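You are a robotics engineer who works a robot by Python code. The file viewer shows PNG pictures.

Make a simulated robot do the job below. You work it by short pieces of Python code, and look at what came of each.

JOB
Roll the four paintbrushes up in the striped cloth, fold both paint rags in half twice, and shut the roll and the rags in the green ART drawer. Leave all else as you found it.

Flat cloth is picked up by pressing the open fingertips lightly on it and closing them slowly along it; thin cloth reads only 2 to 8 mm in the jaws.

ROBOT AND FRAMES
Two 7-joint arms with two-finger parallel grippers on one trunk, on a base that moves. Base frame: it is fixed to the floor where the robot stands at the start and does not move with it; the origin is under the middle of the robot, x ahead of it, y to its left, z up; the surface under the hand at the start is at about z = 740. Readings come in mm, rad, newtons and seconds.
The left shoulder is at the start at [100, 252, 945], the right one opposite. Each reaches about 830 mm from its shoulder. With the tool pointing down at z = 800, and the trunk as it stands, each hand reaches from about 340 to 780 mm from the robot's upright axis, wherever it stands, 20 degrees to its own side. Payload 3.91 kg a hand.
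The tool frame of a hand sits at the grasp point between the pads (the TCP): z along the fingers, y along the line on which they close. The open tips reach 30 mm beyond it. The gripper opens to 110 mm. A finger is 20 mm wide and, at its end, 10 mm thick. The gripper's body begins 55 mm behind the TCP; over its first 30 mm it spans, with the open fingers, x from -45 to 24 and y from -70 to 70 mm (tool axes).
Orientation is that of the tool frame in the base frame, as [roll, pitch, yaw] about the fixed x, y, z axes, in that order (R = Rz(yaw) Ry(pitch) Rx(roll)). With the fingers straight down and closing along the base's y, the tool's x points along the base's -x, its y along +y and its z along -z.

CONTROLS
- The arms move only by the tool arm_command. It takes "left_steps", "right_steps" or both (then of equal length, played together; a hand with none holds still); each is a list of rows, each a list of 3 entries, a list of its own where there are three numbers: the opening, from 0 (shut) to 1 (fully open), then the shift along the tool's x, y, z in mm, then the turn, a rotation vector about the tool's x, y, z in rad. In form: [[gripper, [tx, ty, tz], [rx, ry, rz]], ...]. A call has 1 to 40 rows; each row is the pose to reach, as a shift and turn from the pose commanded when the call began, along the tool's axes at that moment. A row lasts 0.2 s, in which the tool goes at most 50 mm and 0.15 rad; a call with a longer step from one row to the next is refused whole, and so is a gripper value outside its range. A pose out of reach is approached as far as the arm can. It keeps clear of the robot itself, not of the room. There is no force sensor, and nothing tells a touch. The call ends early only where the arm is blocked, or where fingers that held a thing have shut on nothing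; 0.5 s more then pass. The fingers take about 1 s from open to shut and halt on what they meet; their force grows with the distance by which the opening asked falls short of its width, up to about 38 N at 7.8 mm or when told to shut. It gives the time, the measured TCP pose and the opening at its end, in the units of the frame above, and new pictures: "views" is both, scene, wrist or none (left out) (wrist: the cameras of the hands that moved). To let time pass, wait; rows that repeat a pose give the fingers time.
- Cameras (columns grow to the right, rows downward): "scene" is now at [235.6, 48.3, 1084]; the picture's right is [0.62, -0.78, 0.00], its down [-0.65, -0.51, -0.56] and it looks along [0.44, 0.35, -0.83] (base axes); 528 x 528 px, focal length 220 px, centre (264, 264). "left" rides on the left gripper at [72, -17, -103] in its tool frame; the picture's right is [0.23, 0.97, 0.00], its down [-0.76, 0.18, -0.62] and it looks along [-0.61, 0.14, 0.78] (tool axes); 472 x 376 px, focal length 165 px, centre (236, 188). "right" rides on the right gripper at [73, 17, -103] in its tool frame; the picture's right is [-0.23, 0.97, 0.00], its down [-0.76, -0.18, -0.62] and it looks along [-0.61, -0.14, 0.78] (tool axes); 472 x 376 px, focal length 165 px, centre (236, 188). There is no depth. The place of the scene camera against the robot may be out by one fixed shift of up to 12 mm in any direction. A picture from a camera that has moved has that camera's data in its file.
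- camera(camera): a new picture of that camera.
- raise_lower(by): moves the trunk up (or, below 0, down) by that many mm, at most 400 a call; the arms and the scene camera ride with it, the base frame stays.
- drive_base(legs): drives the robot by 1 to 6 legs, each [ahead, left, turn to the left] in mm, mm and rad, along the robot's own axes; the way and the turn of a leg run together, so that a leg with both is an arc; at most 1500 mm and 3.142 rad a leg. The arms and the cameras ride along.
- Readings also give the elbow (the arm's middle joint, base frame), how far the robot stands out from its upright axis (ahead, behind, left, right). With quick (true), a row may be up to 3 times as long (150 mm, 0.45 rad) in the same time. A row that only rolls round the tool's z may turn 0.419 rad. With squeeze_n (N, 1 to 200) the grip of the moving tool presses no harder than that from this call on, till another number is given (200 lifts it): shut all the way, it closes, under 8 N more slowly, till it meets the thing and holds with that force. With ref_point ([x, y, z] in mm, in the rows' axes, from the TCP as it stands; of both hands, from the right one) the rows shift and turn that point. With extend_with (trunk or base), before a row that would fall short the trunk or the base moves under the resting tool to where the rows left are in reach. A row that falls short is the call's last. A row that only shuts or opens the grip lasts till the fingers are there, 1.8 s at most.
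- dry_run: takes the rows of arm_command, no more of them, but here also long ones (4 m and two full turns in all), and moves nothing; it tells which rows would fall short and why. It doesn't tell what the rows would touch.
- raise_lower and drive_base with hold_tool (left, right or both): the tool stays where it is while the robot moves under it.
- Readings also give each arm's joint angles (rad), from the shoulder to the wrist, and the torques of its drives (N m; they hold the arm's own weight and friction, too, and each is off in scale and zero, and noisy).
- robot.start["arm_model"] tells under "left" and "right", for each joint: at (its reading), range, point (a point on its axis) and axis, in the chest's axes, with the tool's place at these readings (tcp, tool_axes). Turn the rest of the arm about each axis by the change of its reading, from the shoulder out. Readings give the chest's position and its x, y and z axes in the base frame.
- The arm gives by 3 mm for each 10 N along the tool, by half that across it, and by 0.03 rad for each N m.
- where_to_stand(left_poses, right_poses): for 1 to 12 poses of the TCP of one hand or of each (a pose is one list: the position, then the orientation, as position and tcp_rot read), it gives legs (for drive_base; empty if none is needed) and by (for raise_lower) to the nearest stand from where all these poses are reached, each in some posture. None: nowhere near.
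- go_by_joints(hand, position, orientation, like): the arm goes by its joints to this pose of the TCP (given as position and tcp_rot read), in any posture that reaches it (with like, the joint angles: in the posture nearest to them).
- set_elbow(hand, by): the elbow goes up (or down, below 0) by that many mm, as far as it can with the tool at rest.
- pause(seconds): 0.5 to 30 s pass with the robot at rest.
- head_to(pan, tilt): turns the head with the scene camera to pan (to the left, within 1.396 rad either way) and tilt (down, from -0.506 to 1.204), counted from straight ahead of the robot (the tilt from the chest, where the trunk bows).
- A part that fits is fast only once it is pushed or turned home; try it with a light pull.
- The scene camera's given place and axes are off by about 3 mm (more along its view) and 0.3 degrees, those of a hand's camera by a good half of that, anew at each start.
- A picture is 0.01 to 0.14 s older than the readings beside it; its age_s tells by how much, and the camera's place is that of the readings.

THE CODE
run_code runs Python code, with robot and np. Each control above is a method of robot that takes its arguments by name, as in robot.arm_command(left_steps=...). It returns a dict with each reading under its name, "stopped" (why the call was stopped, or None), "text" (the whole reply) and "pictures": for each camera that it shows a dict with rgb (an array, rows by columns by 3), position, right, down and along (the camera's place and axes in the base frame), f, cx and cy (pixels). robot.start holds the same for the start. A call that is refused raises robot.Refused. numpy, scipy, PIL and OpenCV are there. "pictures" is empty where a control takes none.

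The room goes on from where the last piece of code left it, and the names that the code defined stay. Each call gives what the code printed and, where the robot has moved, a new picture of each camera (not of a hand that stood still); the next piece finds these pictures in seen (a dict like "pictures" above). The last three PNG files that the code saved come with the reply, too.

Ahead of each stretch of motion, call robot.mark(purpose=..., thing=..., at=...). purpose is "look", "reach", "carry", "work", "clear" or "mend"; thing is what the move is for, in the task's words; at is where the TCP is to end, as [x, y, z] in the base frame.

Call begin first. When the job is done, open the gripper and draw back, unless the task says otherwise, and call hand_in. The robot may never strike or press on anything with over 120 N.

Request:
begin()

```text
The code runs in /workdir/runs/start0.
time: 0.0
left_position: [367.6, 470.8, 798.5]
left_tcp_rot: [3.14, 0.007, 3.134]
left_gripper_width: 110.0
left_joint angles: [-0.696, 1.431, 1.536, 2.189, 1.639, -1.714, 0.478]
left_joint torques: [5.82, 2.15, 7.44, -1.16, 0.0, -0.13, 0.08]
left_elbow: [84.0, 585.8, 941.2]
right_position: [512.3, 1.2, 882.2]
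right_tcp_rot: [3.14, -0.002, -3.132]
right_gripper_width: 110.0
right_joint angles: [2.491, 0.206, -1.501, 1.546, -1.332, 1.691, -1.785]
right_joint torques: [13.25, 1.32, 4.19, -1.94, 0.16, -0.05, 0.04]
right_elbow: [422.0, -291.0, 1028.1]
trunk travel left (down, up): [-205.0, 310.0]
robot x, y, heading: [4.9, -4.2, -0.001]
stands out: [560.0, 320.0, 650.0, 350.0]
chest position: [84.4, 0.1, 957.9]
chest axes: [[0.7804, 0.0, -0.6253], [0.0, 1.0, 0.0], [0.6253, 0.0, 0.7804]]
head pan, tilt: [0.67, 0.976]
at 0 s; pictures: scene, right, left
```

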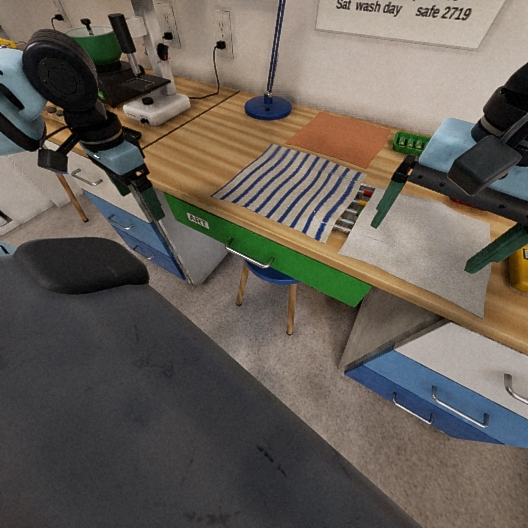

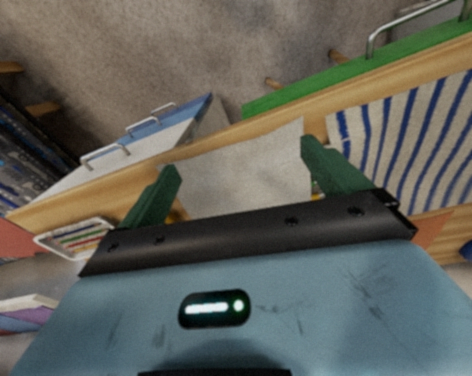

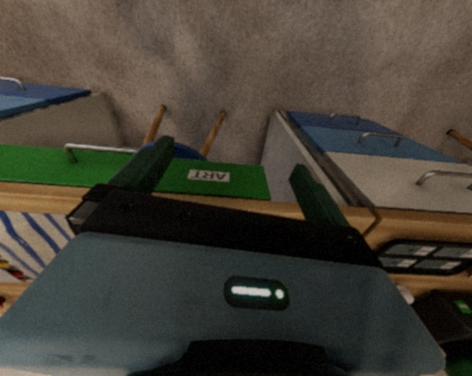

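```python
import numpy as np, cv2
from PIL import Image
print(robot.start.keys())
for k,v in robot.start['pictures'].items():
    print(k,{a:b for a,b in v.items() if a!='rgb'})
print(robot.start['arm_model'])
def save(pic,name,s=2,box=None):
    im=Image.fromarray(np.asarray(pic['rgb']).astype(np.uint8))
    if box: im=im.crop(box)
    im=im.resize((int(im.width*s),int(im.height*s)),Image.LANCZOS); im.save(name)
save(robot.start['pictures']['scene'],'a.png',4,(180,80,528,340))
print([m for m in dir(robot) if not m.startswith('_')])
```

```text
dict_keys(['stopped', 'text', 'time', 'left_position', 'left_tcp_rot', 'left_gripper_width', 'left_joint angles', 'left_joint torques', 'left_elbow', 'right_position', 'right_tcp_rot', 'right_gripper_width', 'right_joint angles', 'right_joint torques', 'right_elbow', 'trunk travel left (down, up)', 'robot x, y, heading', 'stands out', 'chest position', 'chest axes', 'head pan, tilt', 'pictures', 'arm_model'])
scene {'position': array([ 235.6,   48.3, 1084. ]), 'right': array([ 0.6208, -0.7839,  0.    ]), 'down': array([-0.6489, -0.5139, -0.5611]), 'along': array([ 0.4399,  0.3484, -0.8277]), 'f': 219.5, 'cx': 264.0, 'cy': 264.0, 'age_s': 0.045}
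right {'position': array([440.8,  17.5, 984.9]), 'right': array([0.2177, 0.976 , 0.0015]), 'down': array([ 0.7643, -0.1715,  0.6216]), 'along': array([ 0.607 , -0.1342, -0.7834]), 'f': 165.3, 'cx': 236.0, 'cy': 188.0, 'age_s': 0.052}
left {'position': array([295.3, 453.9, 900.4]), 'right': array([-2.217e-01,  9.751e-01, -7.000e-04]), 'down': array([0.7587, 0.173 , 0.6279]), 'along': array([ 0.6125,  0.1387, -0.7783]), 'f': 165.3, 'cx': 236.0, 'cy': 188.0, 'age_s': 0.04}
{'left': {'at': [-0.69604, 1.43117, 1.53554, 2.18917, 1.63869, -1.71339, 0.47787], 'range': [[-1.15192, 2.96706], [-0.40143, 2.56563], [-2.56563, 2.56563], [0.03491, 2.51327], [-2.86234, 2.86234], [-2.00713, 2.00713], [-3.00197, 3.00197]], 'point': [[20.0, 182.0, 0.0], [20.0, 252.0, 0.0], [11.1, 350.9, -10.7], [10.2, 585.7, -13.4], [77.6, 567.1, 61.9], [201.0, 470.8, 200.2], [235.7, 470.9, 157.5]], 'axis': [[0.0, -1.0, 0.0], [0.7674, 0.0, -0.6412], [0.0892, -0.9903, 0.1068], [0.7445, -0.0049, -0.6676], [-0.5908, 0.4608, -0.6623], [-0.3607, -0.8851, -0.2941], [-0.6305, -0.001, 0.7762]], 'slides': [False, False, False, False, False, False, False], 'tcp': [320.8, 471.0, 52.7], 'tool_axes': [[-0.7762, 0.0062, -0.6304], [0.0042, 1.0, 0.0047], [0.6305, 0.001, -0.7762]]}, 'right': {'at': [2.48989, 0.20595, -1.50081, 1.54723, -1.33186, 1.69157, -1.78617], 'range': [[-1.15192, 2.96706], [-0.40143, 2.56563], [-2.56563, 2.56563], [0.03491, 2.51327], [-2.86234, 2.86234], [-2.00713, 2.00713], [-3.00197, 3.00197]], 'point': [[20.0, -182.0, 0.0], [20.0, -252.0, 0.0], [79.3, -272.4, 77.7], [219.6, -290.7, 265.1], [245.5, -202.1, 310.2], [262.6, 0.9, 356.8], [296.9, 1.0, 313.8]], 'axis': [[0.0, -1.0, 0.0], [0.795, 0.0, -0.6066], [0.5938, -0.2044, 0.7783], [-0.8018, -0.0685, 0.5937], [0.082, 0.9714, 0.2229], [-0.7649, 0.2047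, -0.6108], [0.6244, 0.0024, -0.7811]], 'slides': [False, False, False, False, False, False, False], 'tcp': [381.2, 1.3, 208.4], 'tool_axes': [[-0.7811, -0.0091, -0.6244], [-0.0086, 1.0, -0.0038], [0.6244, 0.0024, -0.7811]]}}
['Refused', 'start']
at 0 s; pictures: a.png
```

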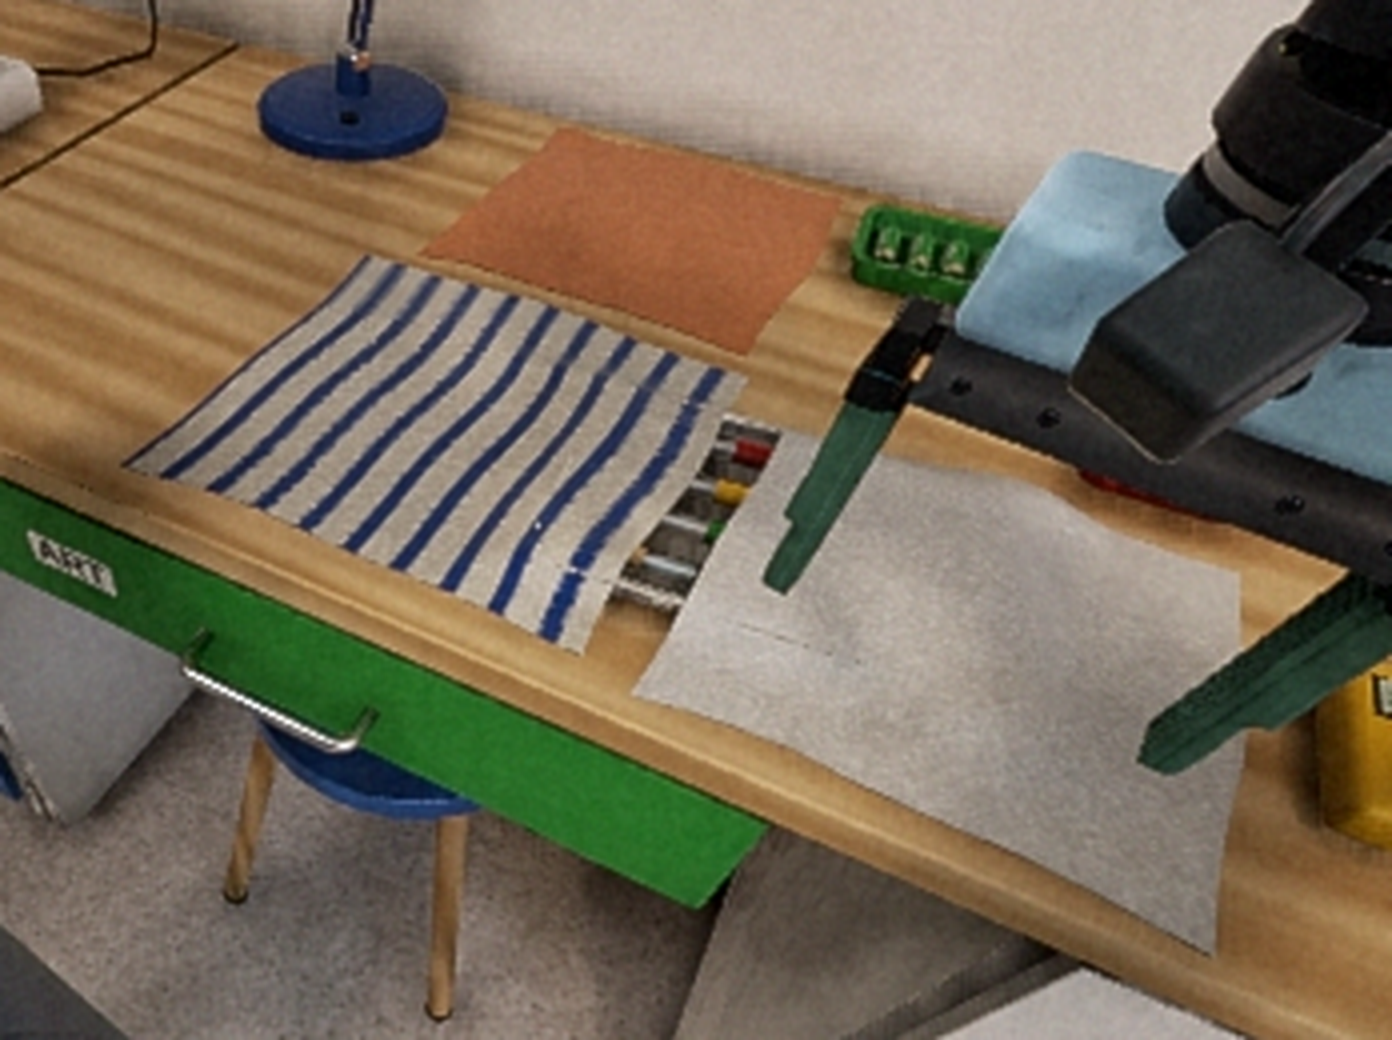

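```python
def grab(cam,n=6):
    ps=[robot.camera(camera=cam)['pictures'][cam] for _ in range(n)]
    p=dict(ps[-1]); p['rgb']=np.mean([np.asarray(q['rgb']).astype(float) for q in ps],0)
    return p
def ray(p,u,v):
    d=np.array(p['along'])+np.array(p['right'])*(u-p['cx'])/p['f']+np.array(p['down'])*(v-p['cy'])/p['f']
    return np.array(p['position'],float),d/np.linalg.norm(d)
def hit(p,u,v,z=740):
    o,d=ray(p,u,v); return o+d*(z-o[2])/d[2]
def proj(p,X):
    d=np.asarray(X,float)-np.array(p['position'])
    w=d@np.array(p['along'])
    return np.stack([p['cx']+p['f']*(d@np.array(p['right']))/w,p['cy']+p['f']*(d@np.array(p['down']))/w],-1)
def top(p,name,x0=350,x1=950,y0=-350,y1=650,z=740,s=1.4,grid=50,gain=1.0):
    xs=np.arange(x1,x0,-1/s); ys=np.arange(y1,y0,-1/s)
    Y,X=np.meshgrid(ys,xs); P=np.stack([X,Y,np.full_like(X,z)],-1)
    uv=proj(p,P).astype(np.float32)
    w=(P-np.array(p['position']))@np.array(p['along'])
    im=cv2.remap(np.clip(np.asarray(p['rgb'],float)*gain,0,255).astype(np.uint8),uv[...,0]-0.5,uv[...,1]-0.5,cv2.INTER_CUBIC)
    im[w<=0]=0
    im=np.ascontiguousarray(im)
    if grid:
        ov=im.copy()
        for x in range(int(np.ceil(x0/grid))*grid,int(x1)+1,grid):
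            r=int((x1-x)*s); cv2.line(ov,(0,r),(im.shape[1],r),(0,255,255),1)
        for y in range(int(np.ceil(y0/grid))*grid,int(y1)+1,grid):
            c=int((y1-y)*s); cv2.line(ov,(c,0),(c,im.shape[0]),(0,255,255),1)
        im=cv2.addWeighted(im,0.75,ov,0.25,0)
        for x in range(int(np.ceil(x0/grid))*grid,int(x1)+1,grid):
            r=int((x1-x)*s); cv2.putText(im,str(x),(2,r-2),0,0.45,(255,255,0),1)
        for y in range(int(np.ceil(y0/grid))*grid,int(y1)+1,grid):
            c=int((y1-y)*s); cv2.putText(im,str(y),(c+2,12),0,0.45,(255,255,0),1)
    Image.fromarray(im).save(name)
S0=grab('scene'); R0=grab('right'); L0=grab('left')
top(S0,'a.png')
save(S0,'b.png',10,(320,160,410,250))
save(R0,'c.png',3)
```

```text
at 0 s; pictures: a.png, b.png, c.png
```

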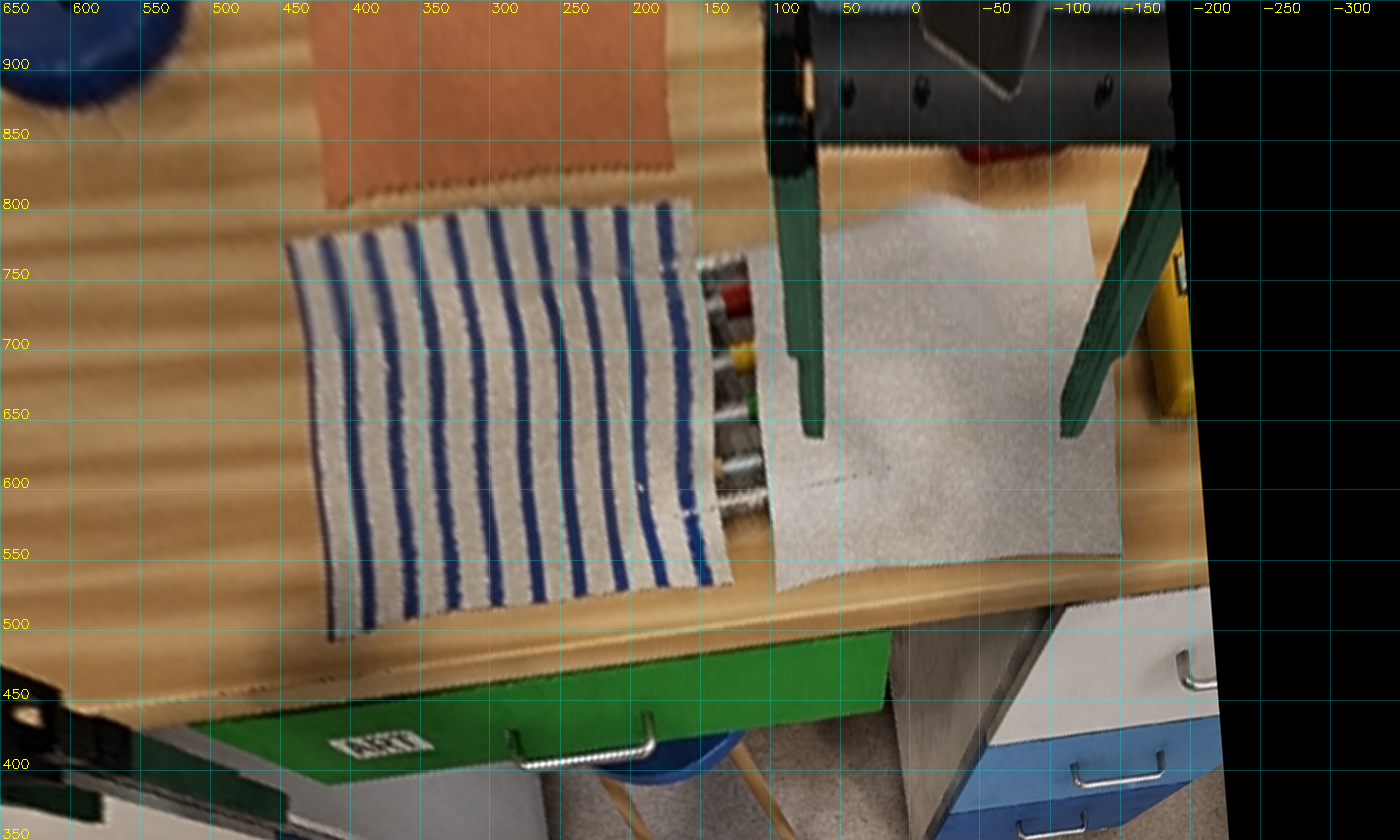

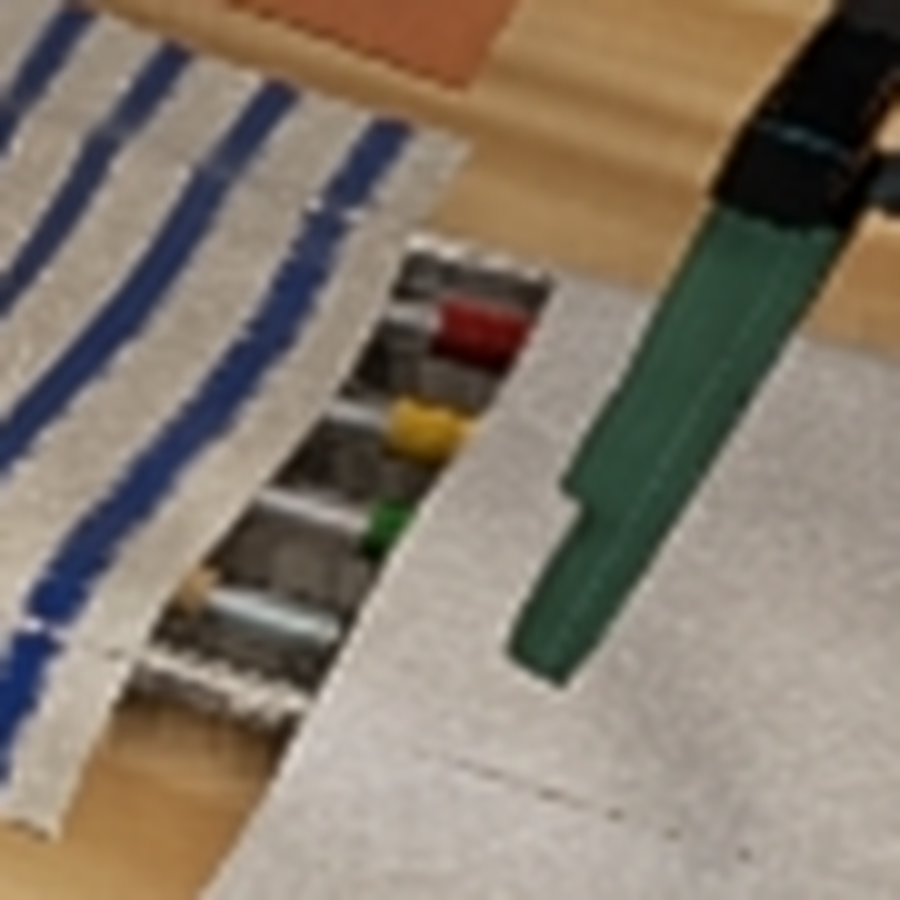

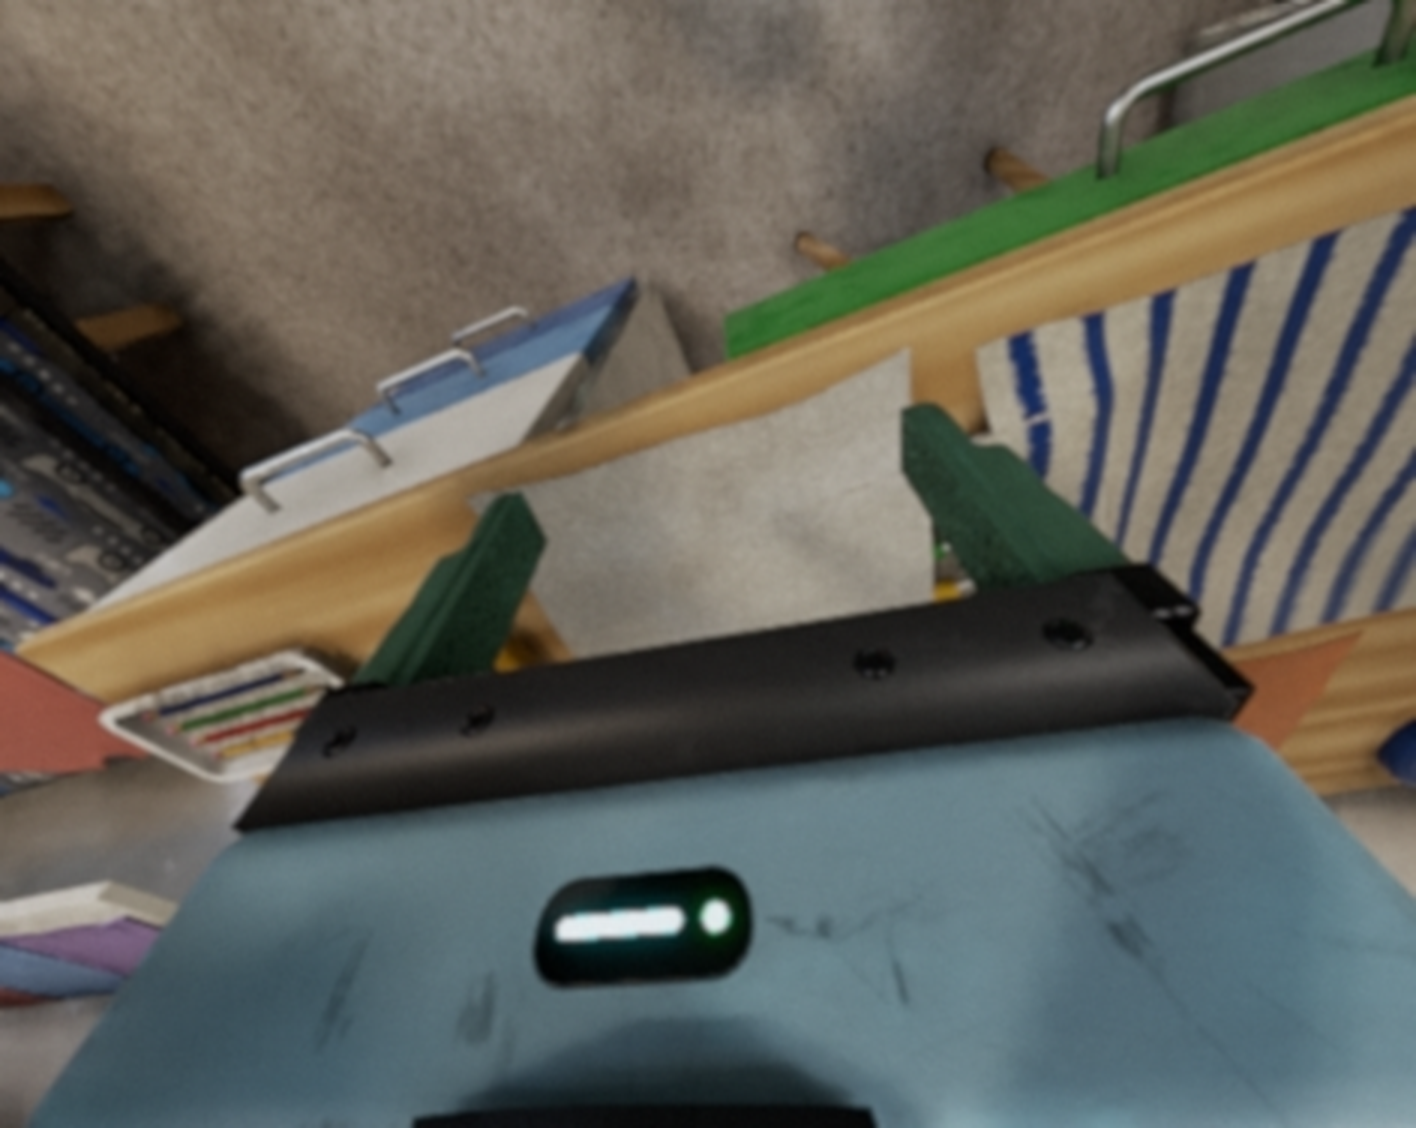

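```python
robot.mark(purpose="look",thing="paintbrushes and rags on the desk",at=[512,1,882])
r=robot.head_to(pan=-0.15,tilt=0.75)
print(r['text'])
S1=grab('scene')
save(S1,'a.png',2.5)
top(S1,'b.png',x0=400,x1=1150,y0=-700,y1=500,s=1.15)
```

```text
time: 1.6
left_position: [367.6, 470.8, 798.5]
left_tcp_rot: [3.14, 0.007, 3.134]
left_gripper_width: 110.0
left_joint angles: [-0.696, 1.431, 1.536, 2.189, 1.639, -1.714, 0.478]
left_joint torques: [5.74, 2.26, 7.47, -1.15, 0.03, -0.12, 0.06]
left_elbow: [84.0, 585.8, 941.2]
right_position: [512.3, 1.2, 882.2]
right_tcp_rot: [3.14, -0.002, -3.132]
right_gripper_width: 110.0
right_joint angles: [2.491, 0.206, -1.501, 1.546, -1.332, 1.691, -1.785]
right_joint torques: [12.79, 1.44, 5.06, -1.97, 0.12, 0.0, 0.15]
right_elbow: [422.0, -291.0, 1028.1]
trunk travel left (down, up): [-205.0, 310.0]
robot x, y, heading: [4.9, -4.2, -0.001]
stands out: [560.0, 320.0, 650.0, 350.0]
chest position: [84.4, 0.1, 957.9]
chest axes: [[0.7804, 0.0, -0.6253], [0.0, 1.0, 0.0], [0.6253, 0.0, 0.7804]]
head pan, tilt: [-0.148, 0.75]
at 2 s; pictures: scene, a.png, b.png
```

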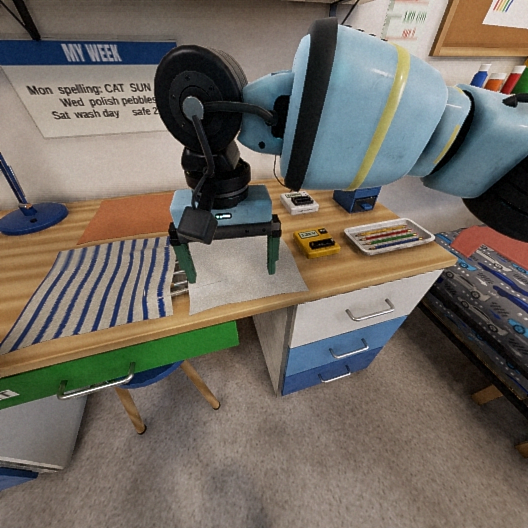

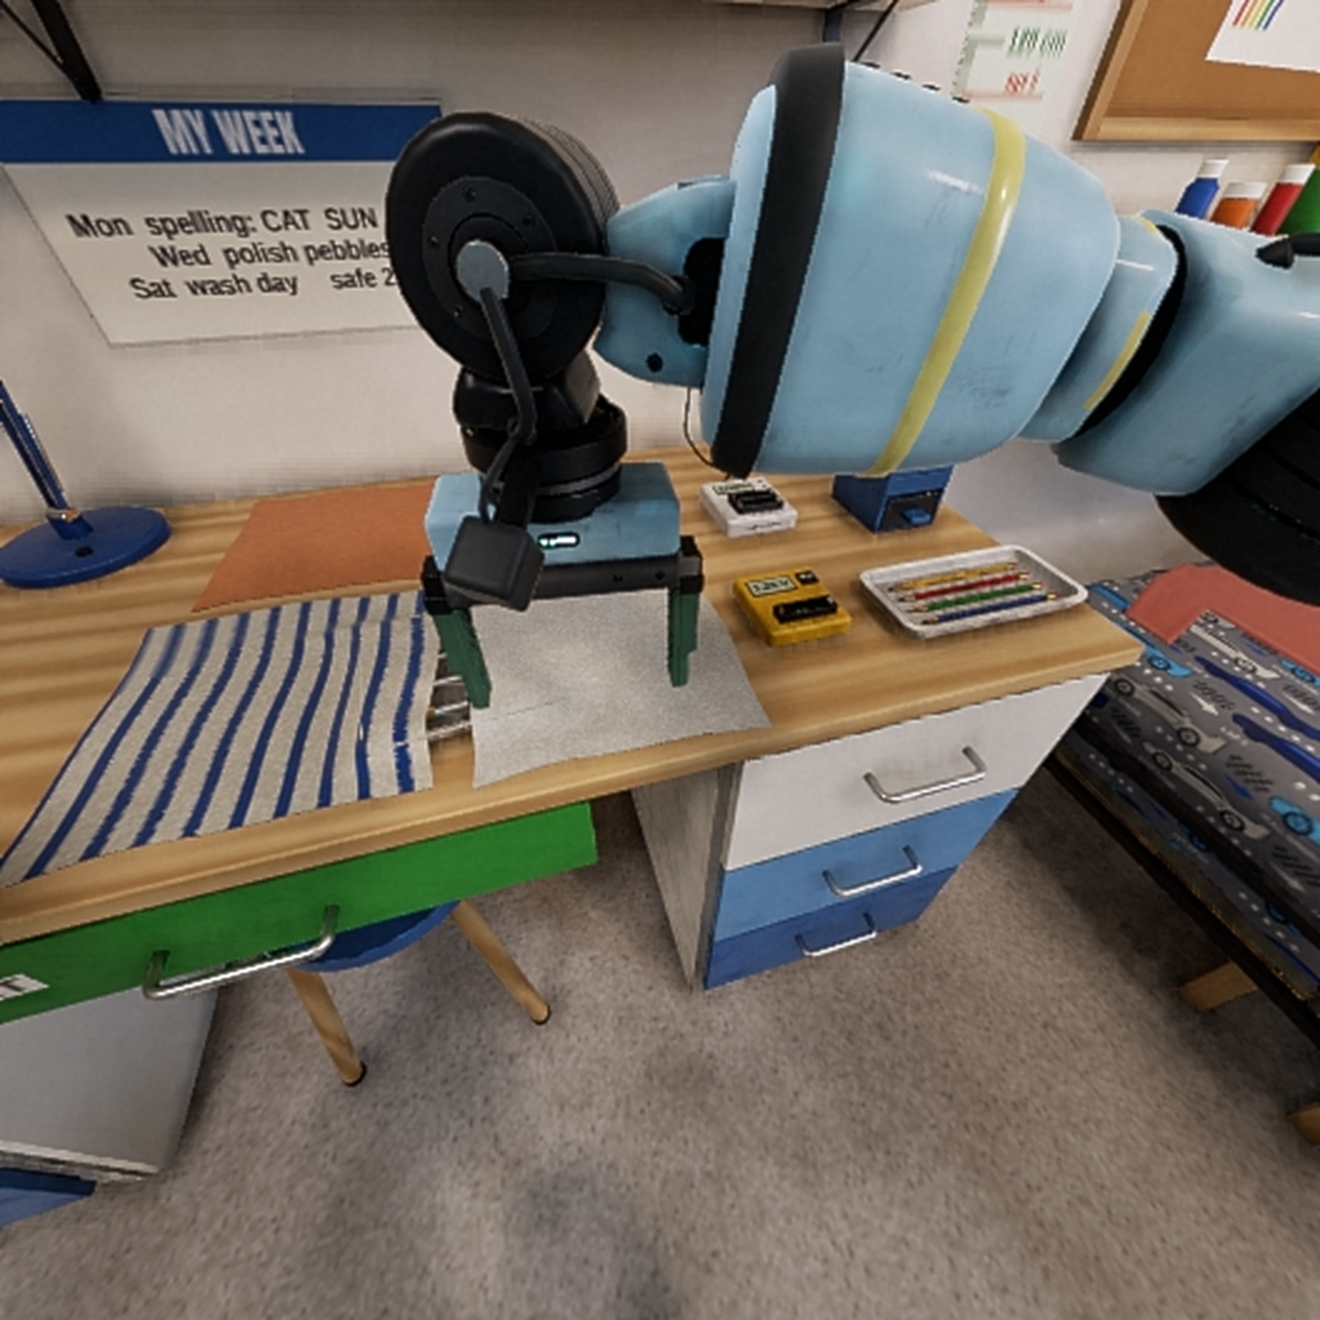

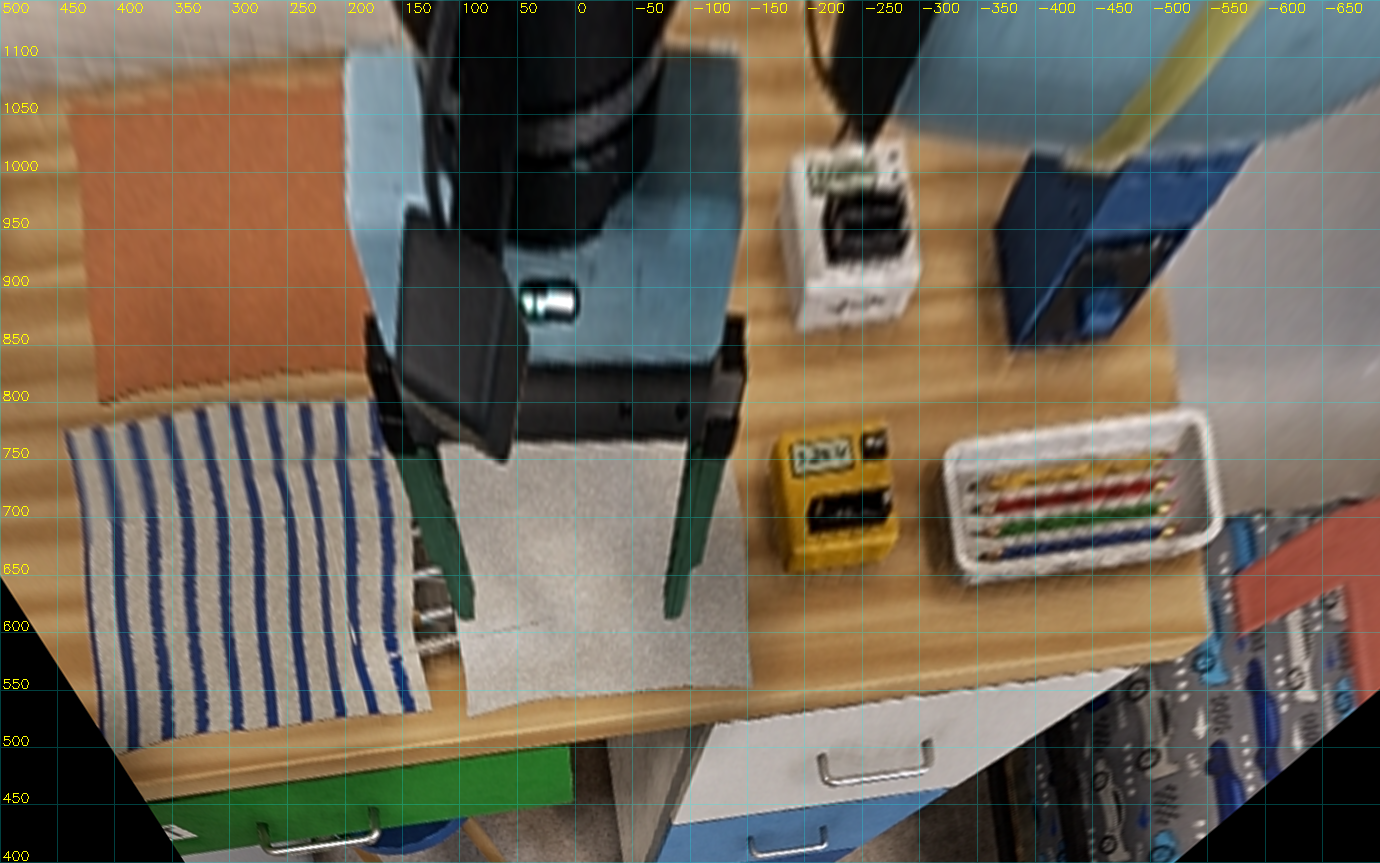

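```python
def tri(*obs):
    A=np.zeros((3,3)); b=np.zeros(3); rs=[]
    for p,u,v in obs:
        o,d=ray(p,u,v); M=np.eye(3)-np.outer(d,d); A+=M; b+=M@o; rs.append((o,M))
    X=np.linalg.solve(A,b)
    return X.round(1),[round(float(np.linalg.norm(M@(X-o))),1) for o,M in rs]
print('grey near-left',tri((S0,180+634/4,80+693/4),(R0,909/3,349/3),(S1,474/2.5,787/2.5)))
print('grey near-right',tri((S0,180+1215/4,80+955/4),(R0,469/3,495/3),(S1,771/2.5,727/2.5)))
print('stripe near-right',tri((S0,180+584/4,80+654/4),(R0,976/3,348/3),(S1,433/2.5,787/2.5)))
print('orange near-left',tri((S0,180+422/4,80+253/4),(R0,1362/3,633/3),(S1,192/2.5,611/2.5)))
print('handle right foot',tri((S0,180+371/4,80+711/4),(R0,1106/3,176/3),(S1,332/2.5,909/2.5)))
print('handle left foot',tri((S0,180+206/4,80+632/4),(R0,1388/3,62/3),(S1,160/2.5,956/2.5)))
print('drawer lower right',tri((S0,180+700/4,80+908/4),(R0,725/3,316/3),(S1,598/2.5,861/2.5)))
save(L0,'a.png',3)
save(S1,'b.png',6,(0,220,230,370))
save(S0,'c.png',2.5)
```

```text
grey near-left (array([523.6,  92.9, 746.4]), [0.8, 0.8, 1.6])
grey near-right (array([ 556.1, -152.7,  735.9]), [2.5, 3.6, 1.7])
stripe near-right (array([530.1, 123.9, 745.1]), [1.1, 0.2, 1.1])
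orange near-left (array([781.8, 400.6, 751.5]), [2.0, 2.8, 1.6])
handle right foot (array([488.9, 221.2, 656. ]), [2.1, 0.6, 1.5])
handle left foot (array([472.2, 340.7, 655.5]), [3.1, 1.2, 1.9])
drawer lower right (array([519.5,   9.8, 614.9]), [1.1, 2.7, 2.7])
at 2 s; pictures: a.png, b.png, c.png
```

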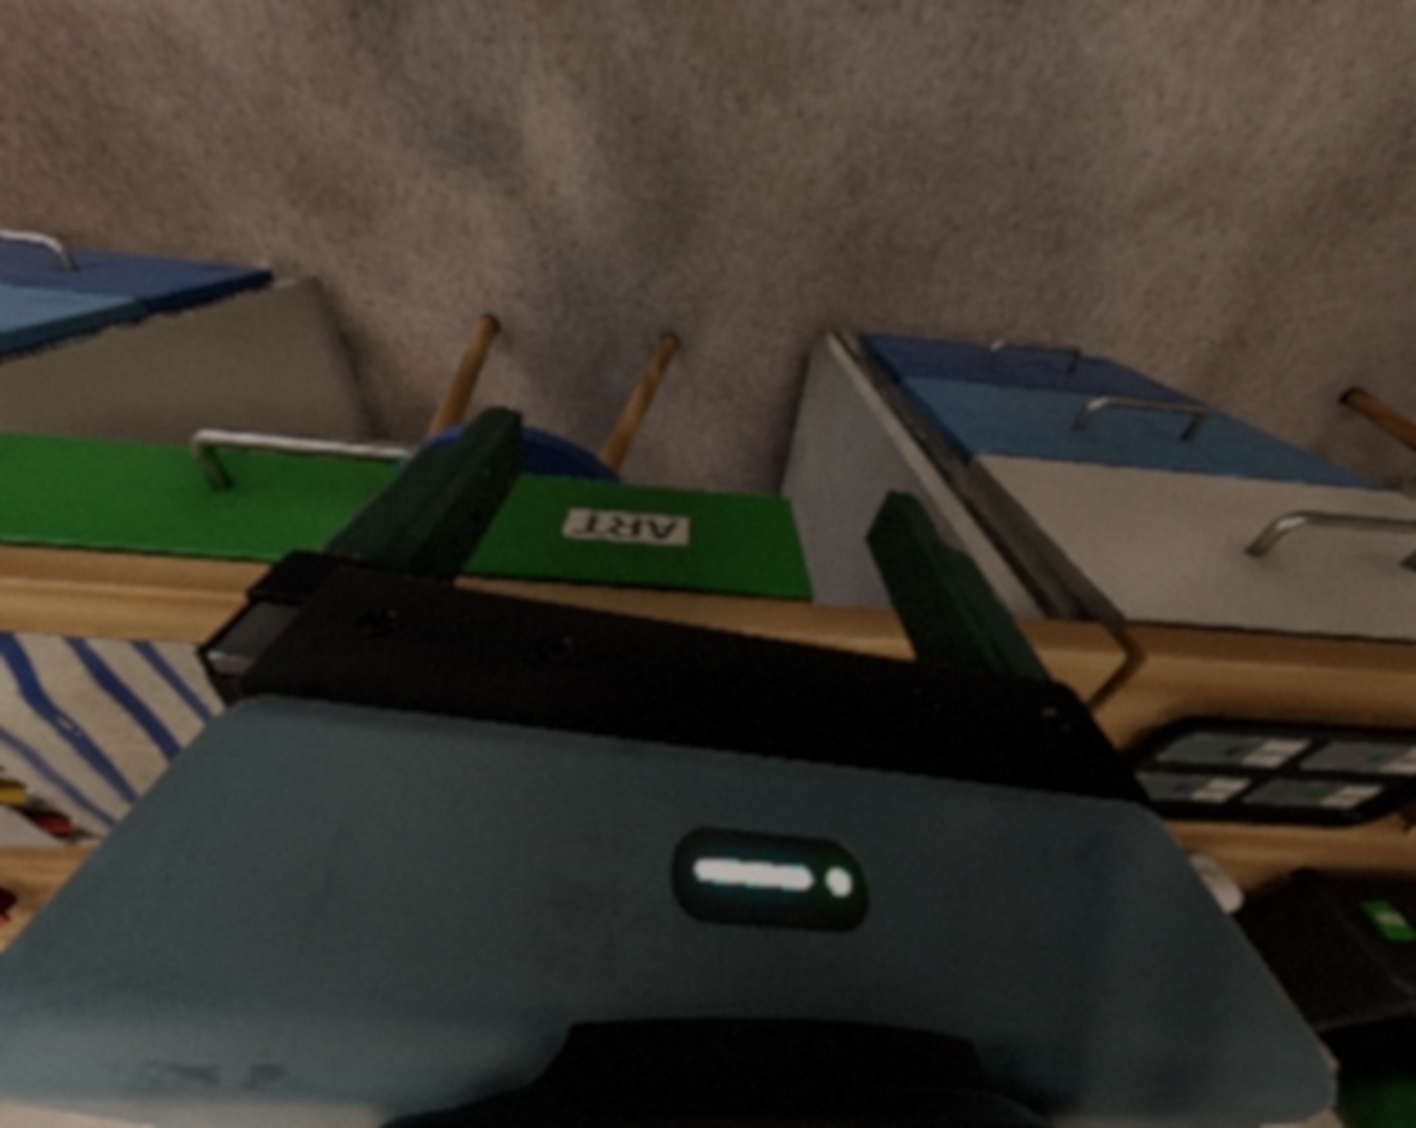

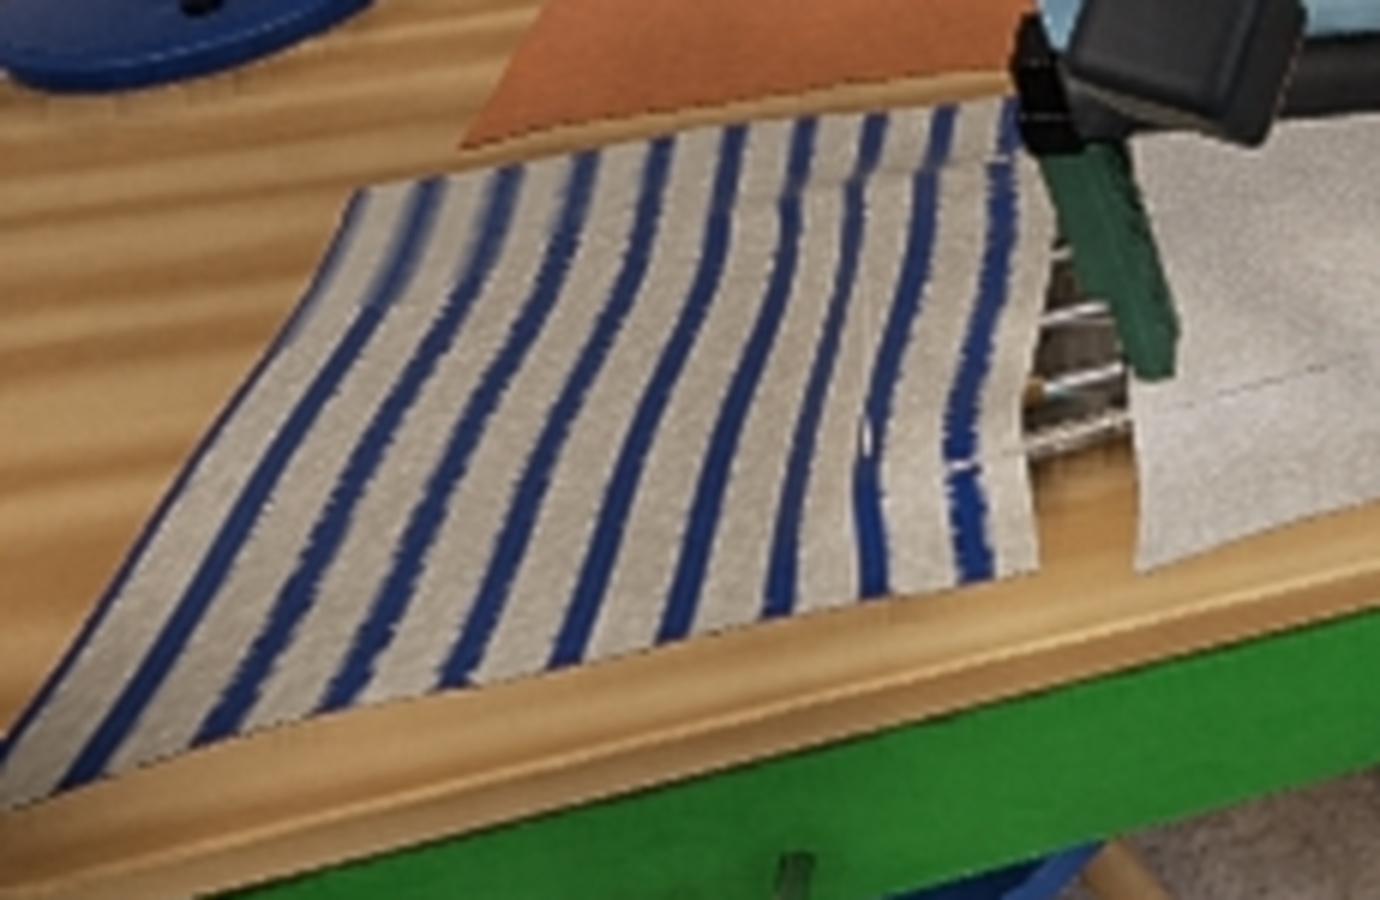

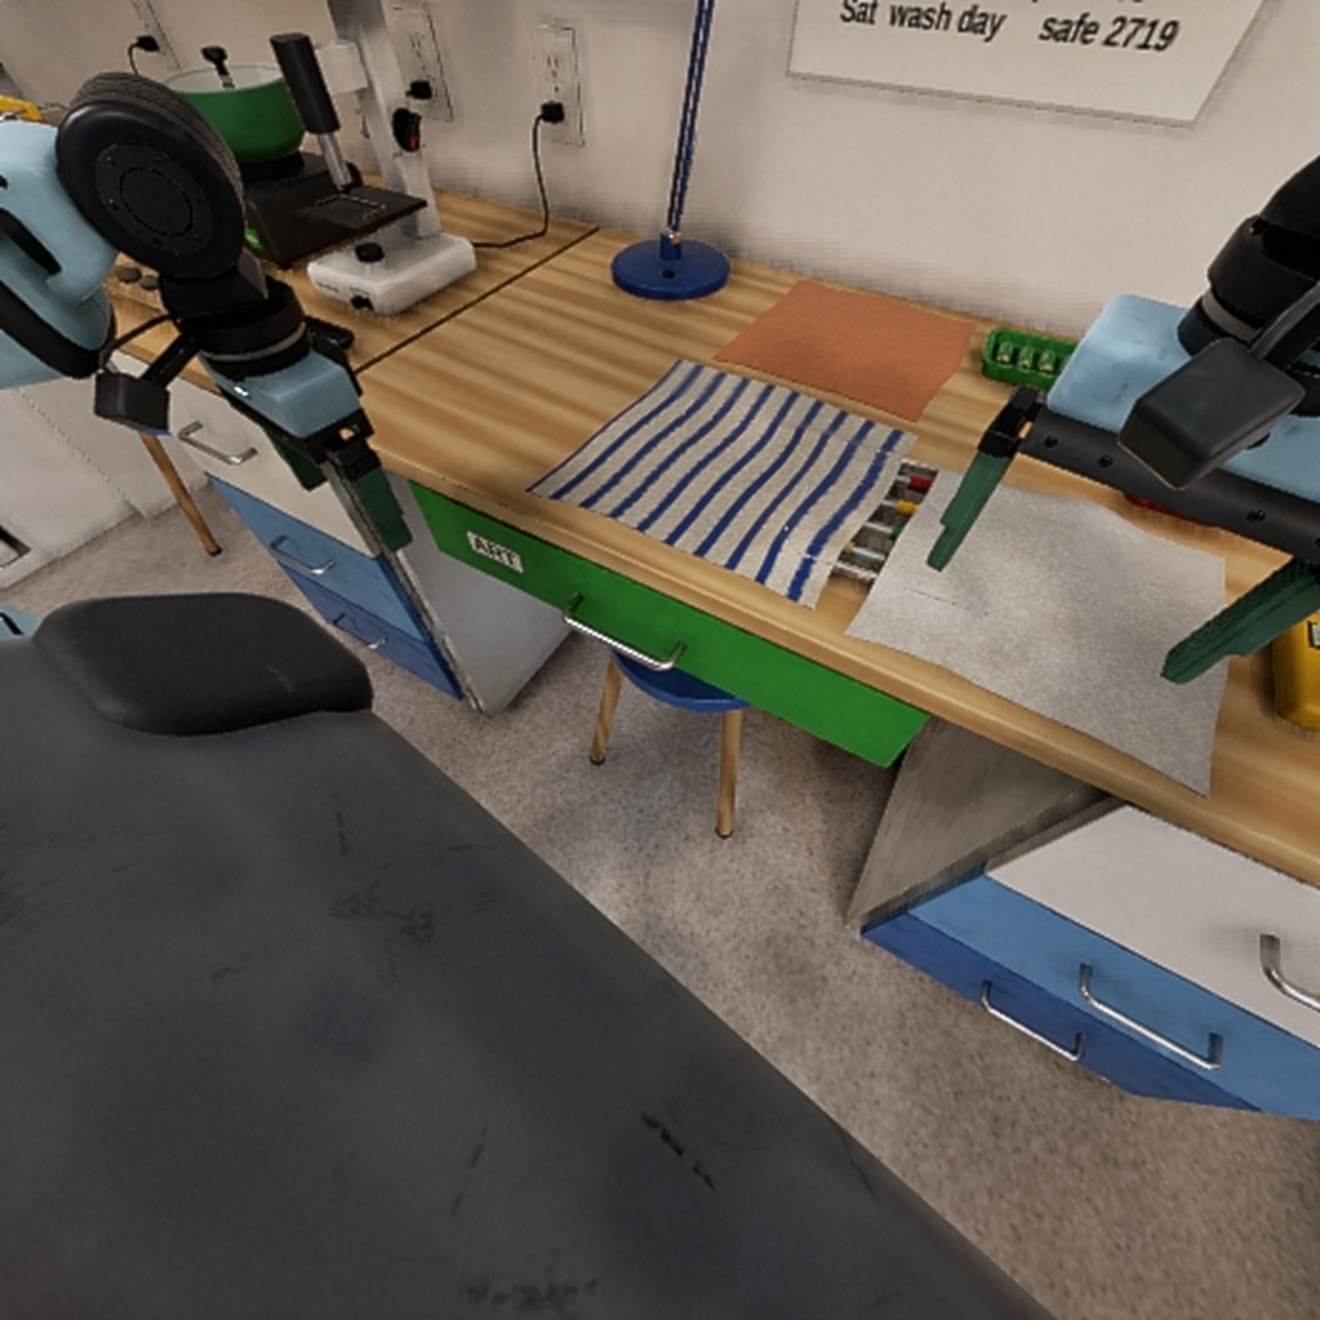

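```python
from scipy.spatial.transform import Rotation as Rot, Slerp
TH=0.1275; O=np.array([484.,281.,0.])
RD=Rot.from_euler('z',TH).as_matrix()
def D2B(p): return O+RD@np.asarray(p,float)
def B2D(p): return (np.asarray(p,float)-O)@RD
robot.mark(purpose="reach",thing="striped cloth",at=list(D2B([127,65,1030]).round()))
r=robot.raise_lower(by=150)
print(r['text'])
x,y,h=r['robot x, y, heading']
tgt=D2B([-380,60,0])
d=np.array([tgt[0]-x,tgt[1]-y]); print(tgt,d)
```

```text
time: 4.7
left_position: [367.7, 471.5, 947.1]
left_tcp_rot: [3.138, 0.009, 3.138]
left_gripper_width: 110.0
left_joint angles: [-0.016, 1.485, 0.747, 2.107, 1.602, -1.773, 0.483]
left_joint torques: [7.72, 10.63, 7.71, -0.5, 0.12, -0.17, 0.07]
left_elbow: [86.9, 585.0, 1072.0]
right_position: [512.5, 1.1, 1031.1]
right_tcp_rot: [3.138, -0.003, -3.132]
right_gripper_width: 110.0
right_joint angles: [2.22, 0.157, -1.333, 1.424, -1.485, 1.838, -1.857]
right_joint torques: [14.32, 1.16, 4.73, -0.4, 0.21, 0.04, 0.01]
right_elbow: [403.2, -275.0, 1137.1]
trunk travel left (down, up): [-355.0, 160.0]
robot x, y, heading: [4.9, -4.2, -0.001]
stands out: [560.0, 300.0, 650.0, 350.0]
chest position: [55.4, 0.0, 1100.8]
chest axes: [[0.8623, 0.0, -0.5064], [0.0, 1.0, -0.0001], [0.5064, 0.0, 0.8623]]
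head pan, tilt: [-0.148, 0.75]
[ 99.45521544 292.19413537   0.        ] [ 94.55521544 296.39413537]
at 5 s; pictures: scene, right, left
```

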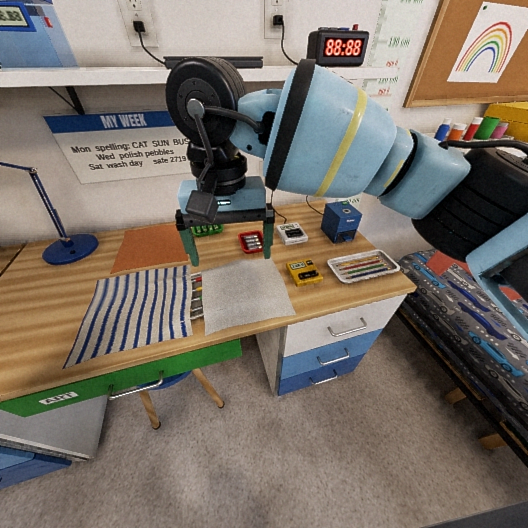

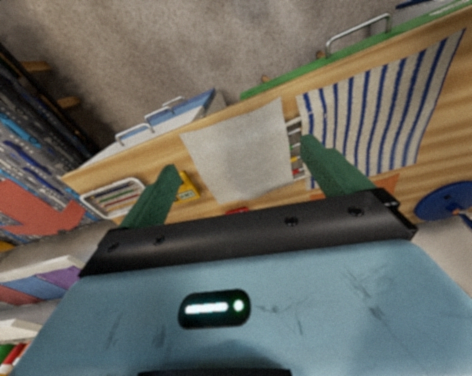

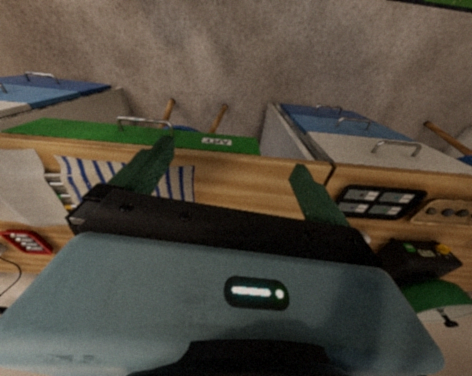

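```python
S2=grab('scene'); R2=grab('right'); L2=grab('left')
def topd(p,name,u0=-50,u1=620,v0=-520,v1=480,z=740,s=1.4,grid=50,gain=1.0,ret=False):
    us=np.arange(u1,u0,-1/s); vs=np.arange(v1,v0,-1/s)
    V,U=np.meshgrid(vs,us); P=O+np.stack([U,V,np.full_like(U,z)],-1)@RD.T
    uv=proj(p,P).astype(np.float32)
    w=(P-np.array(p['position']))@np.array(p['along'])
    im=cv2.remap(np.clip(np.asarray(p['rgb'],float)*gain,0,255).astype(np.uint8),uv[...,0]-0.5,uv[...,1]-0.5,cv2.INTER_CUBIC)
    im[w<=0]=0; im=np.ascontiguousarray(im)
    if ret: return im
    if grid:
        ov=im.copy()
        gu=range(int(np.ceil(u0/grid))*grid,int(u1)+1,grid); gv=range(int(np.ceil(v0/grid))*grid,int(v1)+1,grid)
        for x in gu:
            r=int((u1-x)*s); cv2.line(ov,(0,r),(im.shape[1],r),(0,255,255),1)
        for y in gv:
            c=int((v1-y)*s); cv2.line(ov,(c,0),(c,im.shape[0]),(0,255,255),1)
        im=cv2.addWeighted(im,0.75,ov,0.25,0)
        for x in gu:
            r=int((u1-x)*s); cv2.putText(im,str(x),(2,r-2),0,0.45,(255,255,0),1)
        for y in gv:
            c=int((v1-y)*s); cv2.putText(im,str(y),(c+2,12),0,0.45,(255,255,0),1)
    Image.fromarray(im).save(name)
topd(S2,'a.png'); topd(R2,'b.png',u1=400); save(L2,'c.png',3,None)
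print(hit(L2,420,0,0),hit(L2,470,5,0),hit(L2,470,5,400))
```

```text
[ -55.39603332 1177.18921286    0.        ] [ -92.15927547 1400.37968868    0.        ] [  55.60901181 1039.50667803  400.        ]
at 5 s; pictures: a.png, b.png, c.png
```

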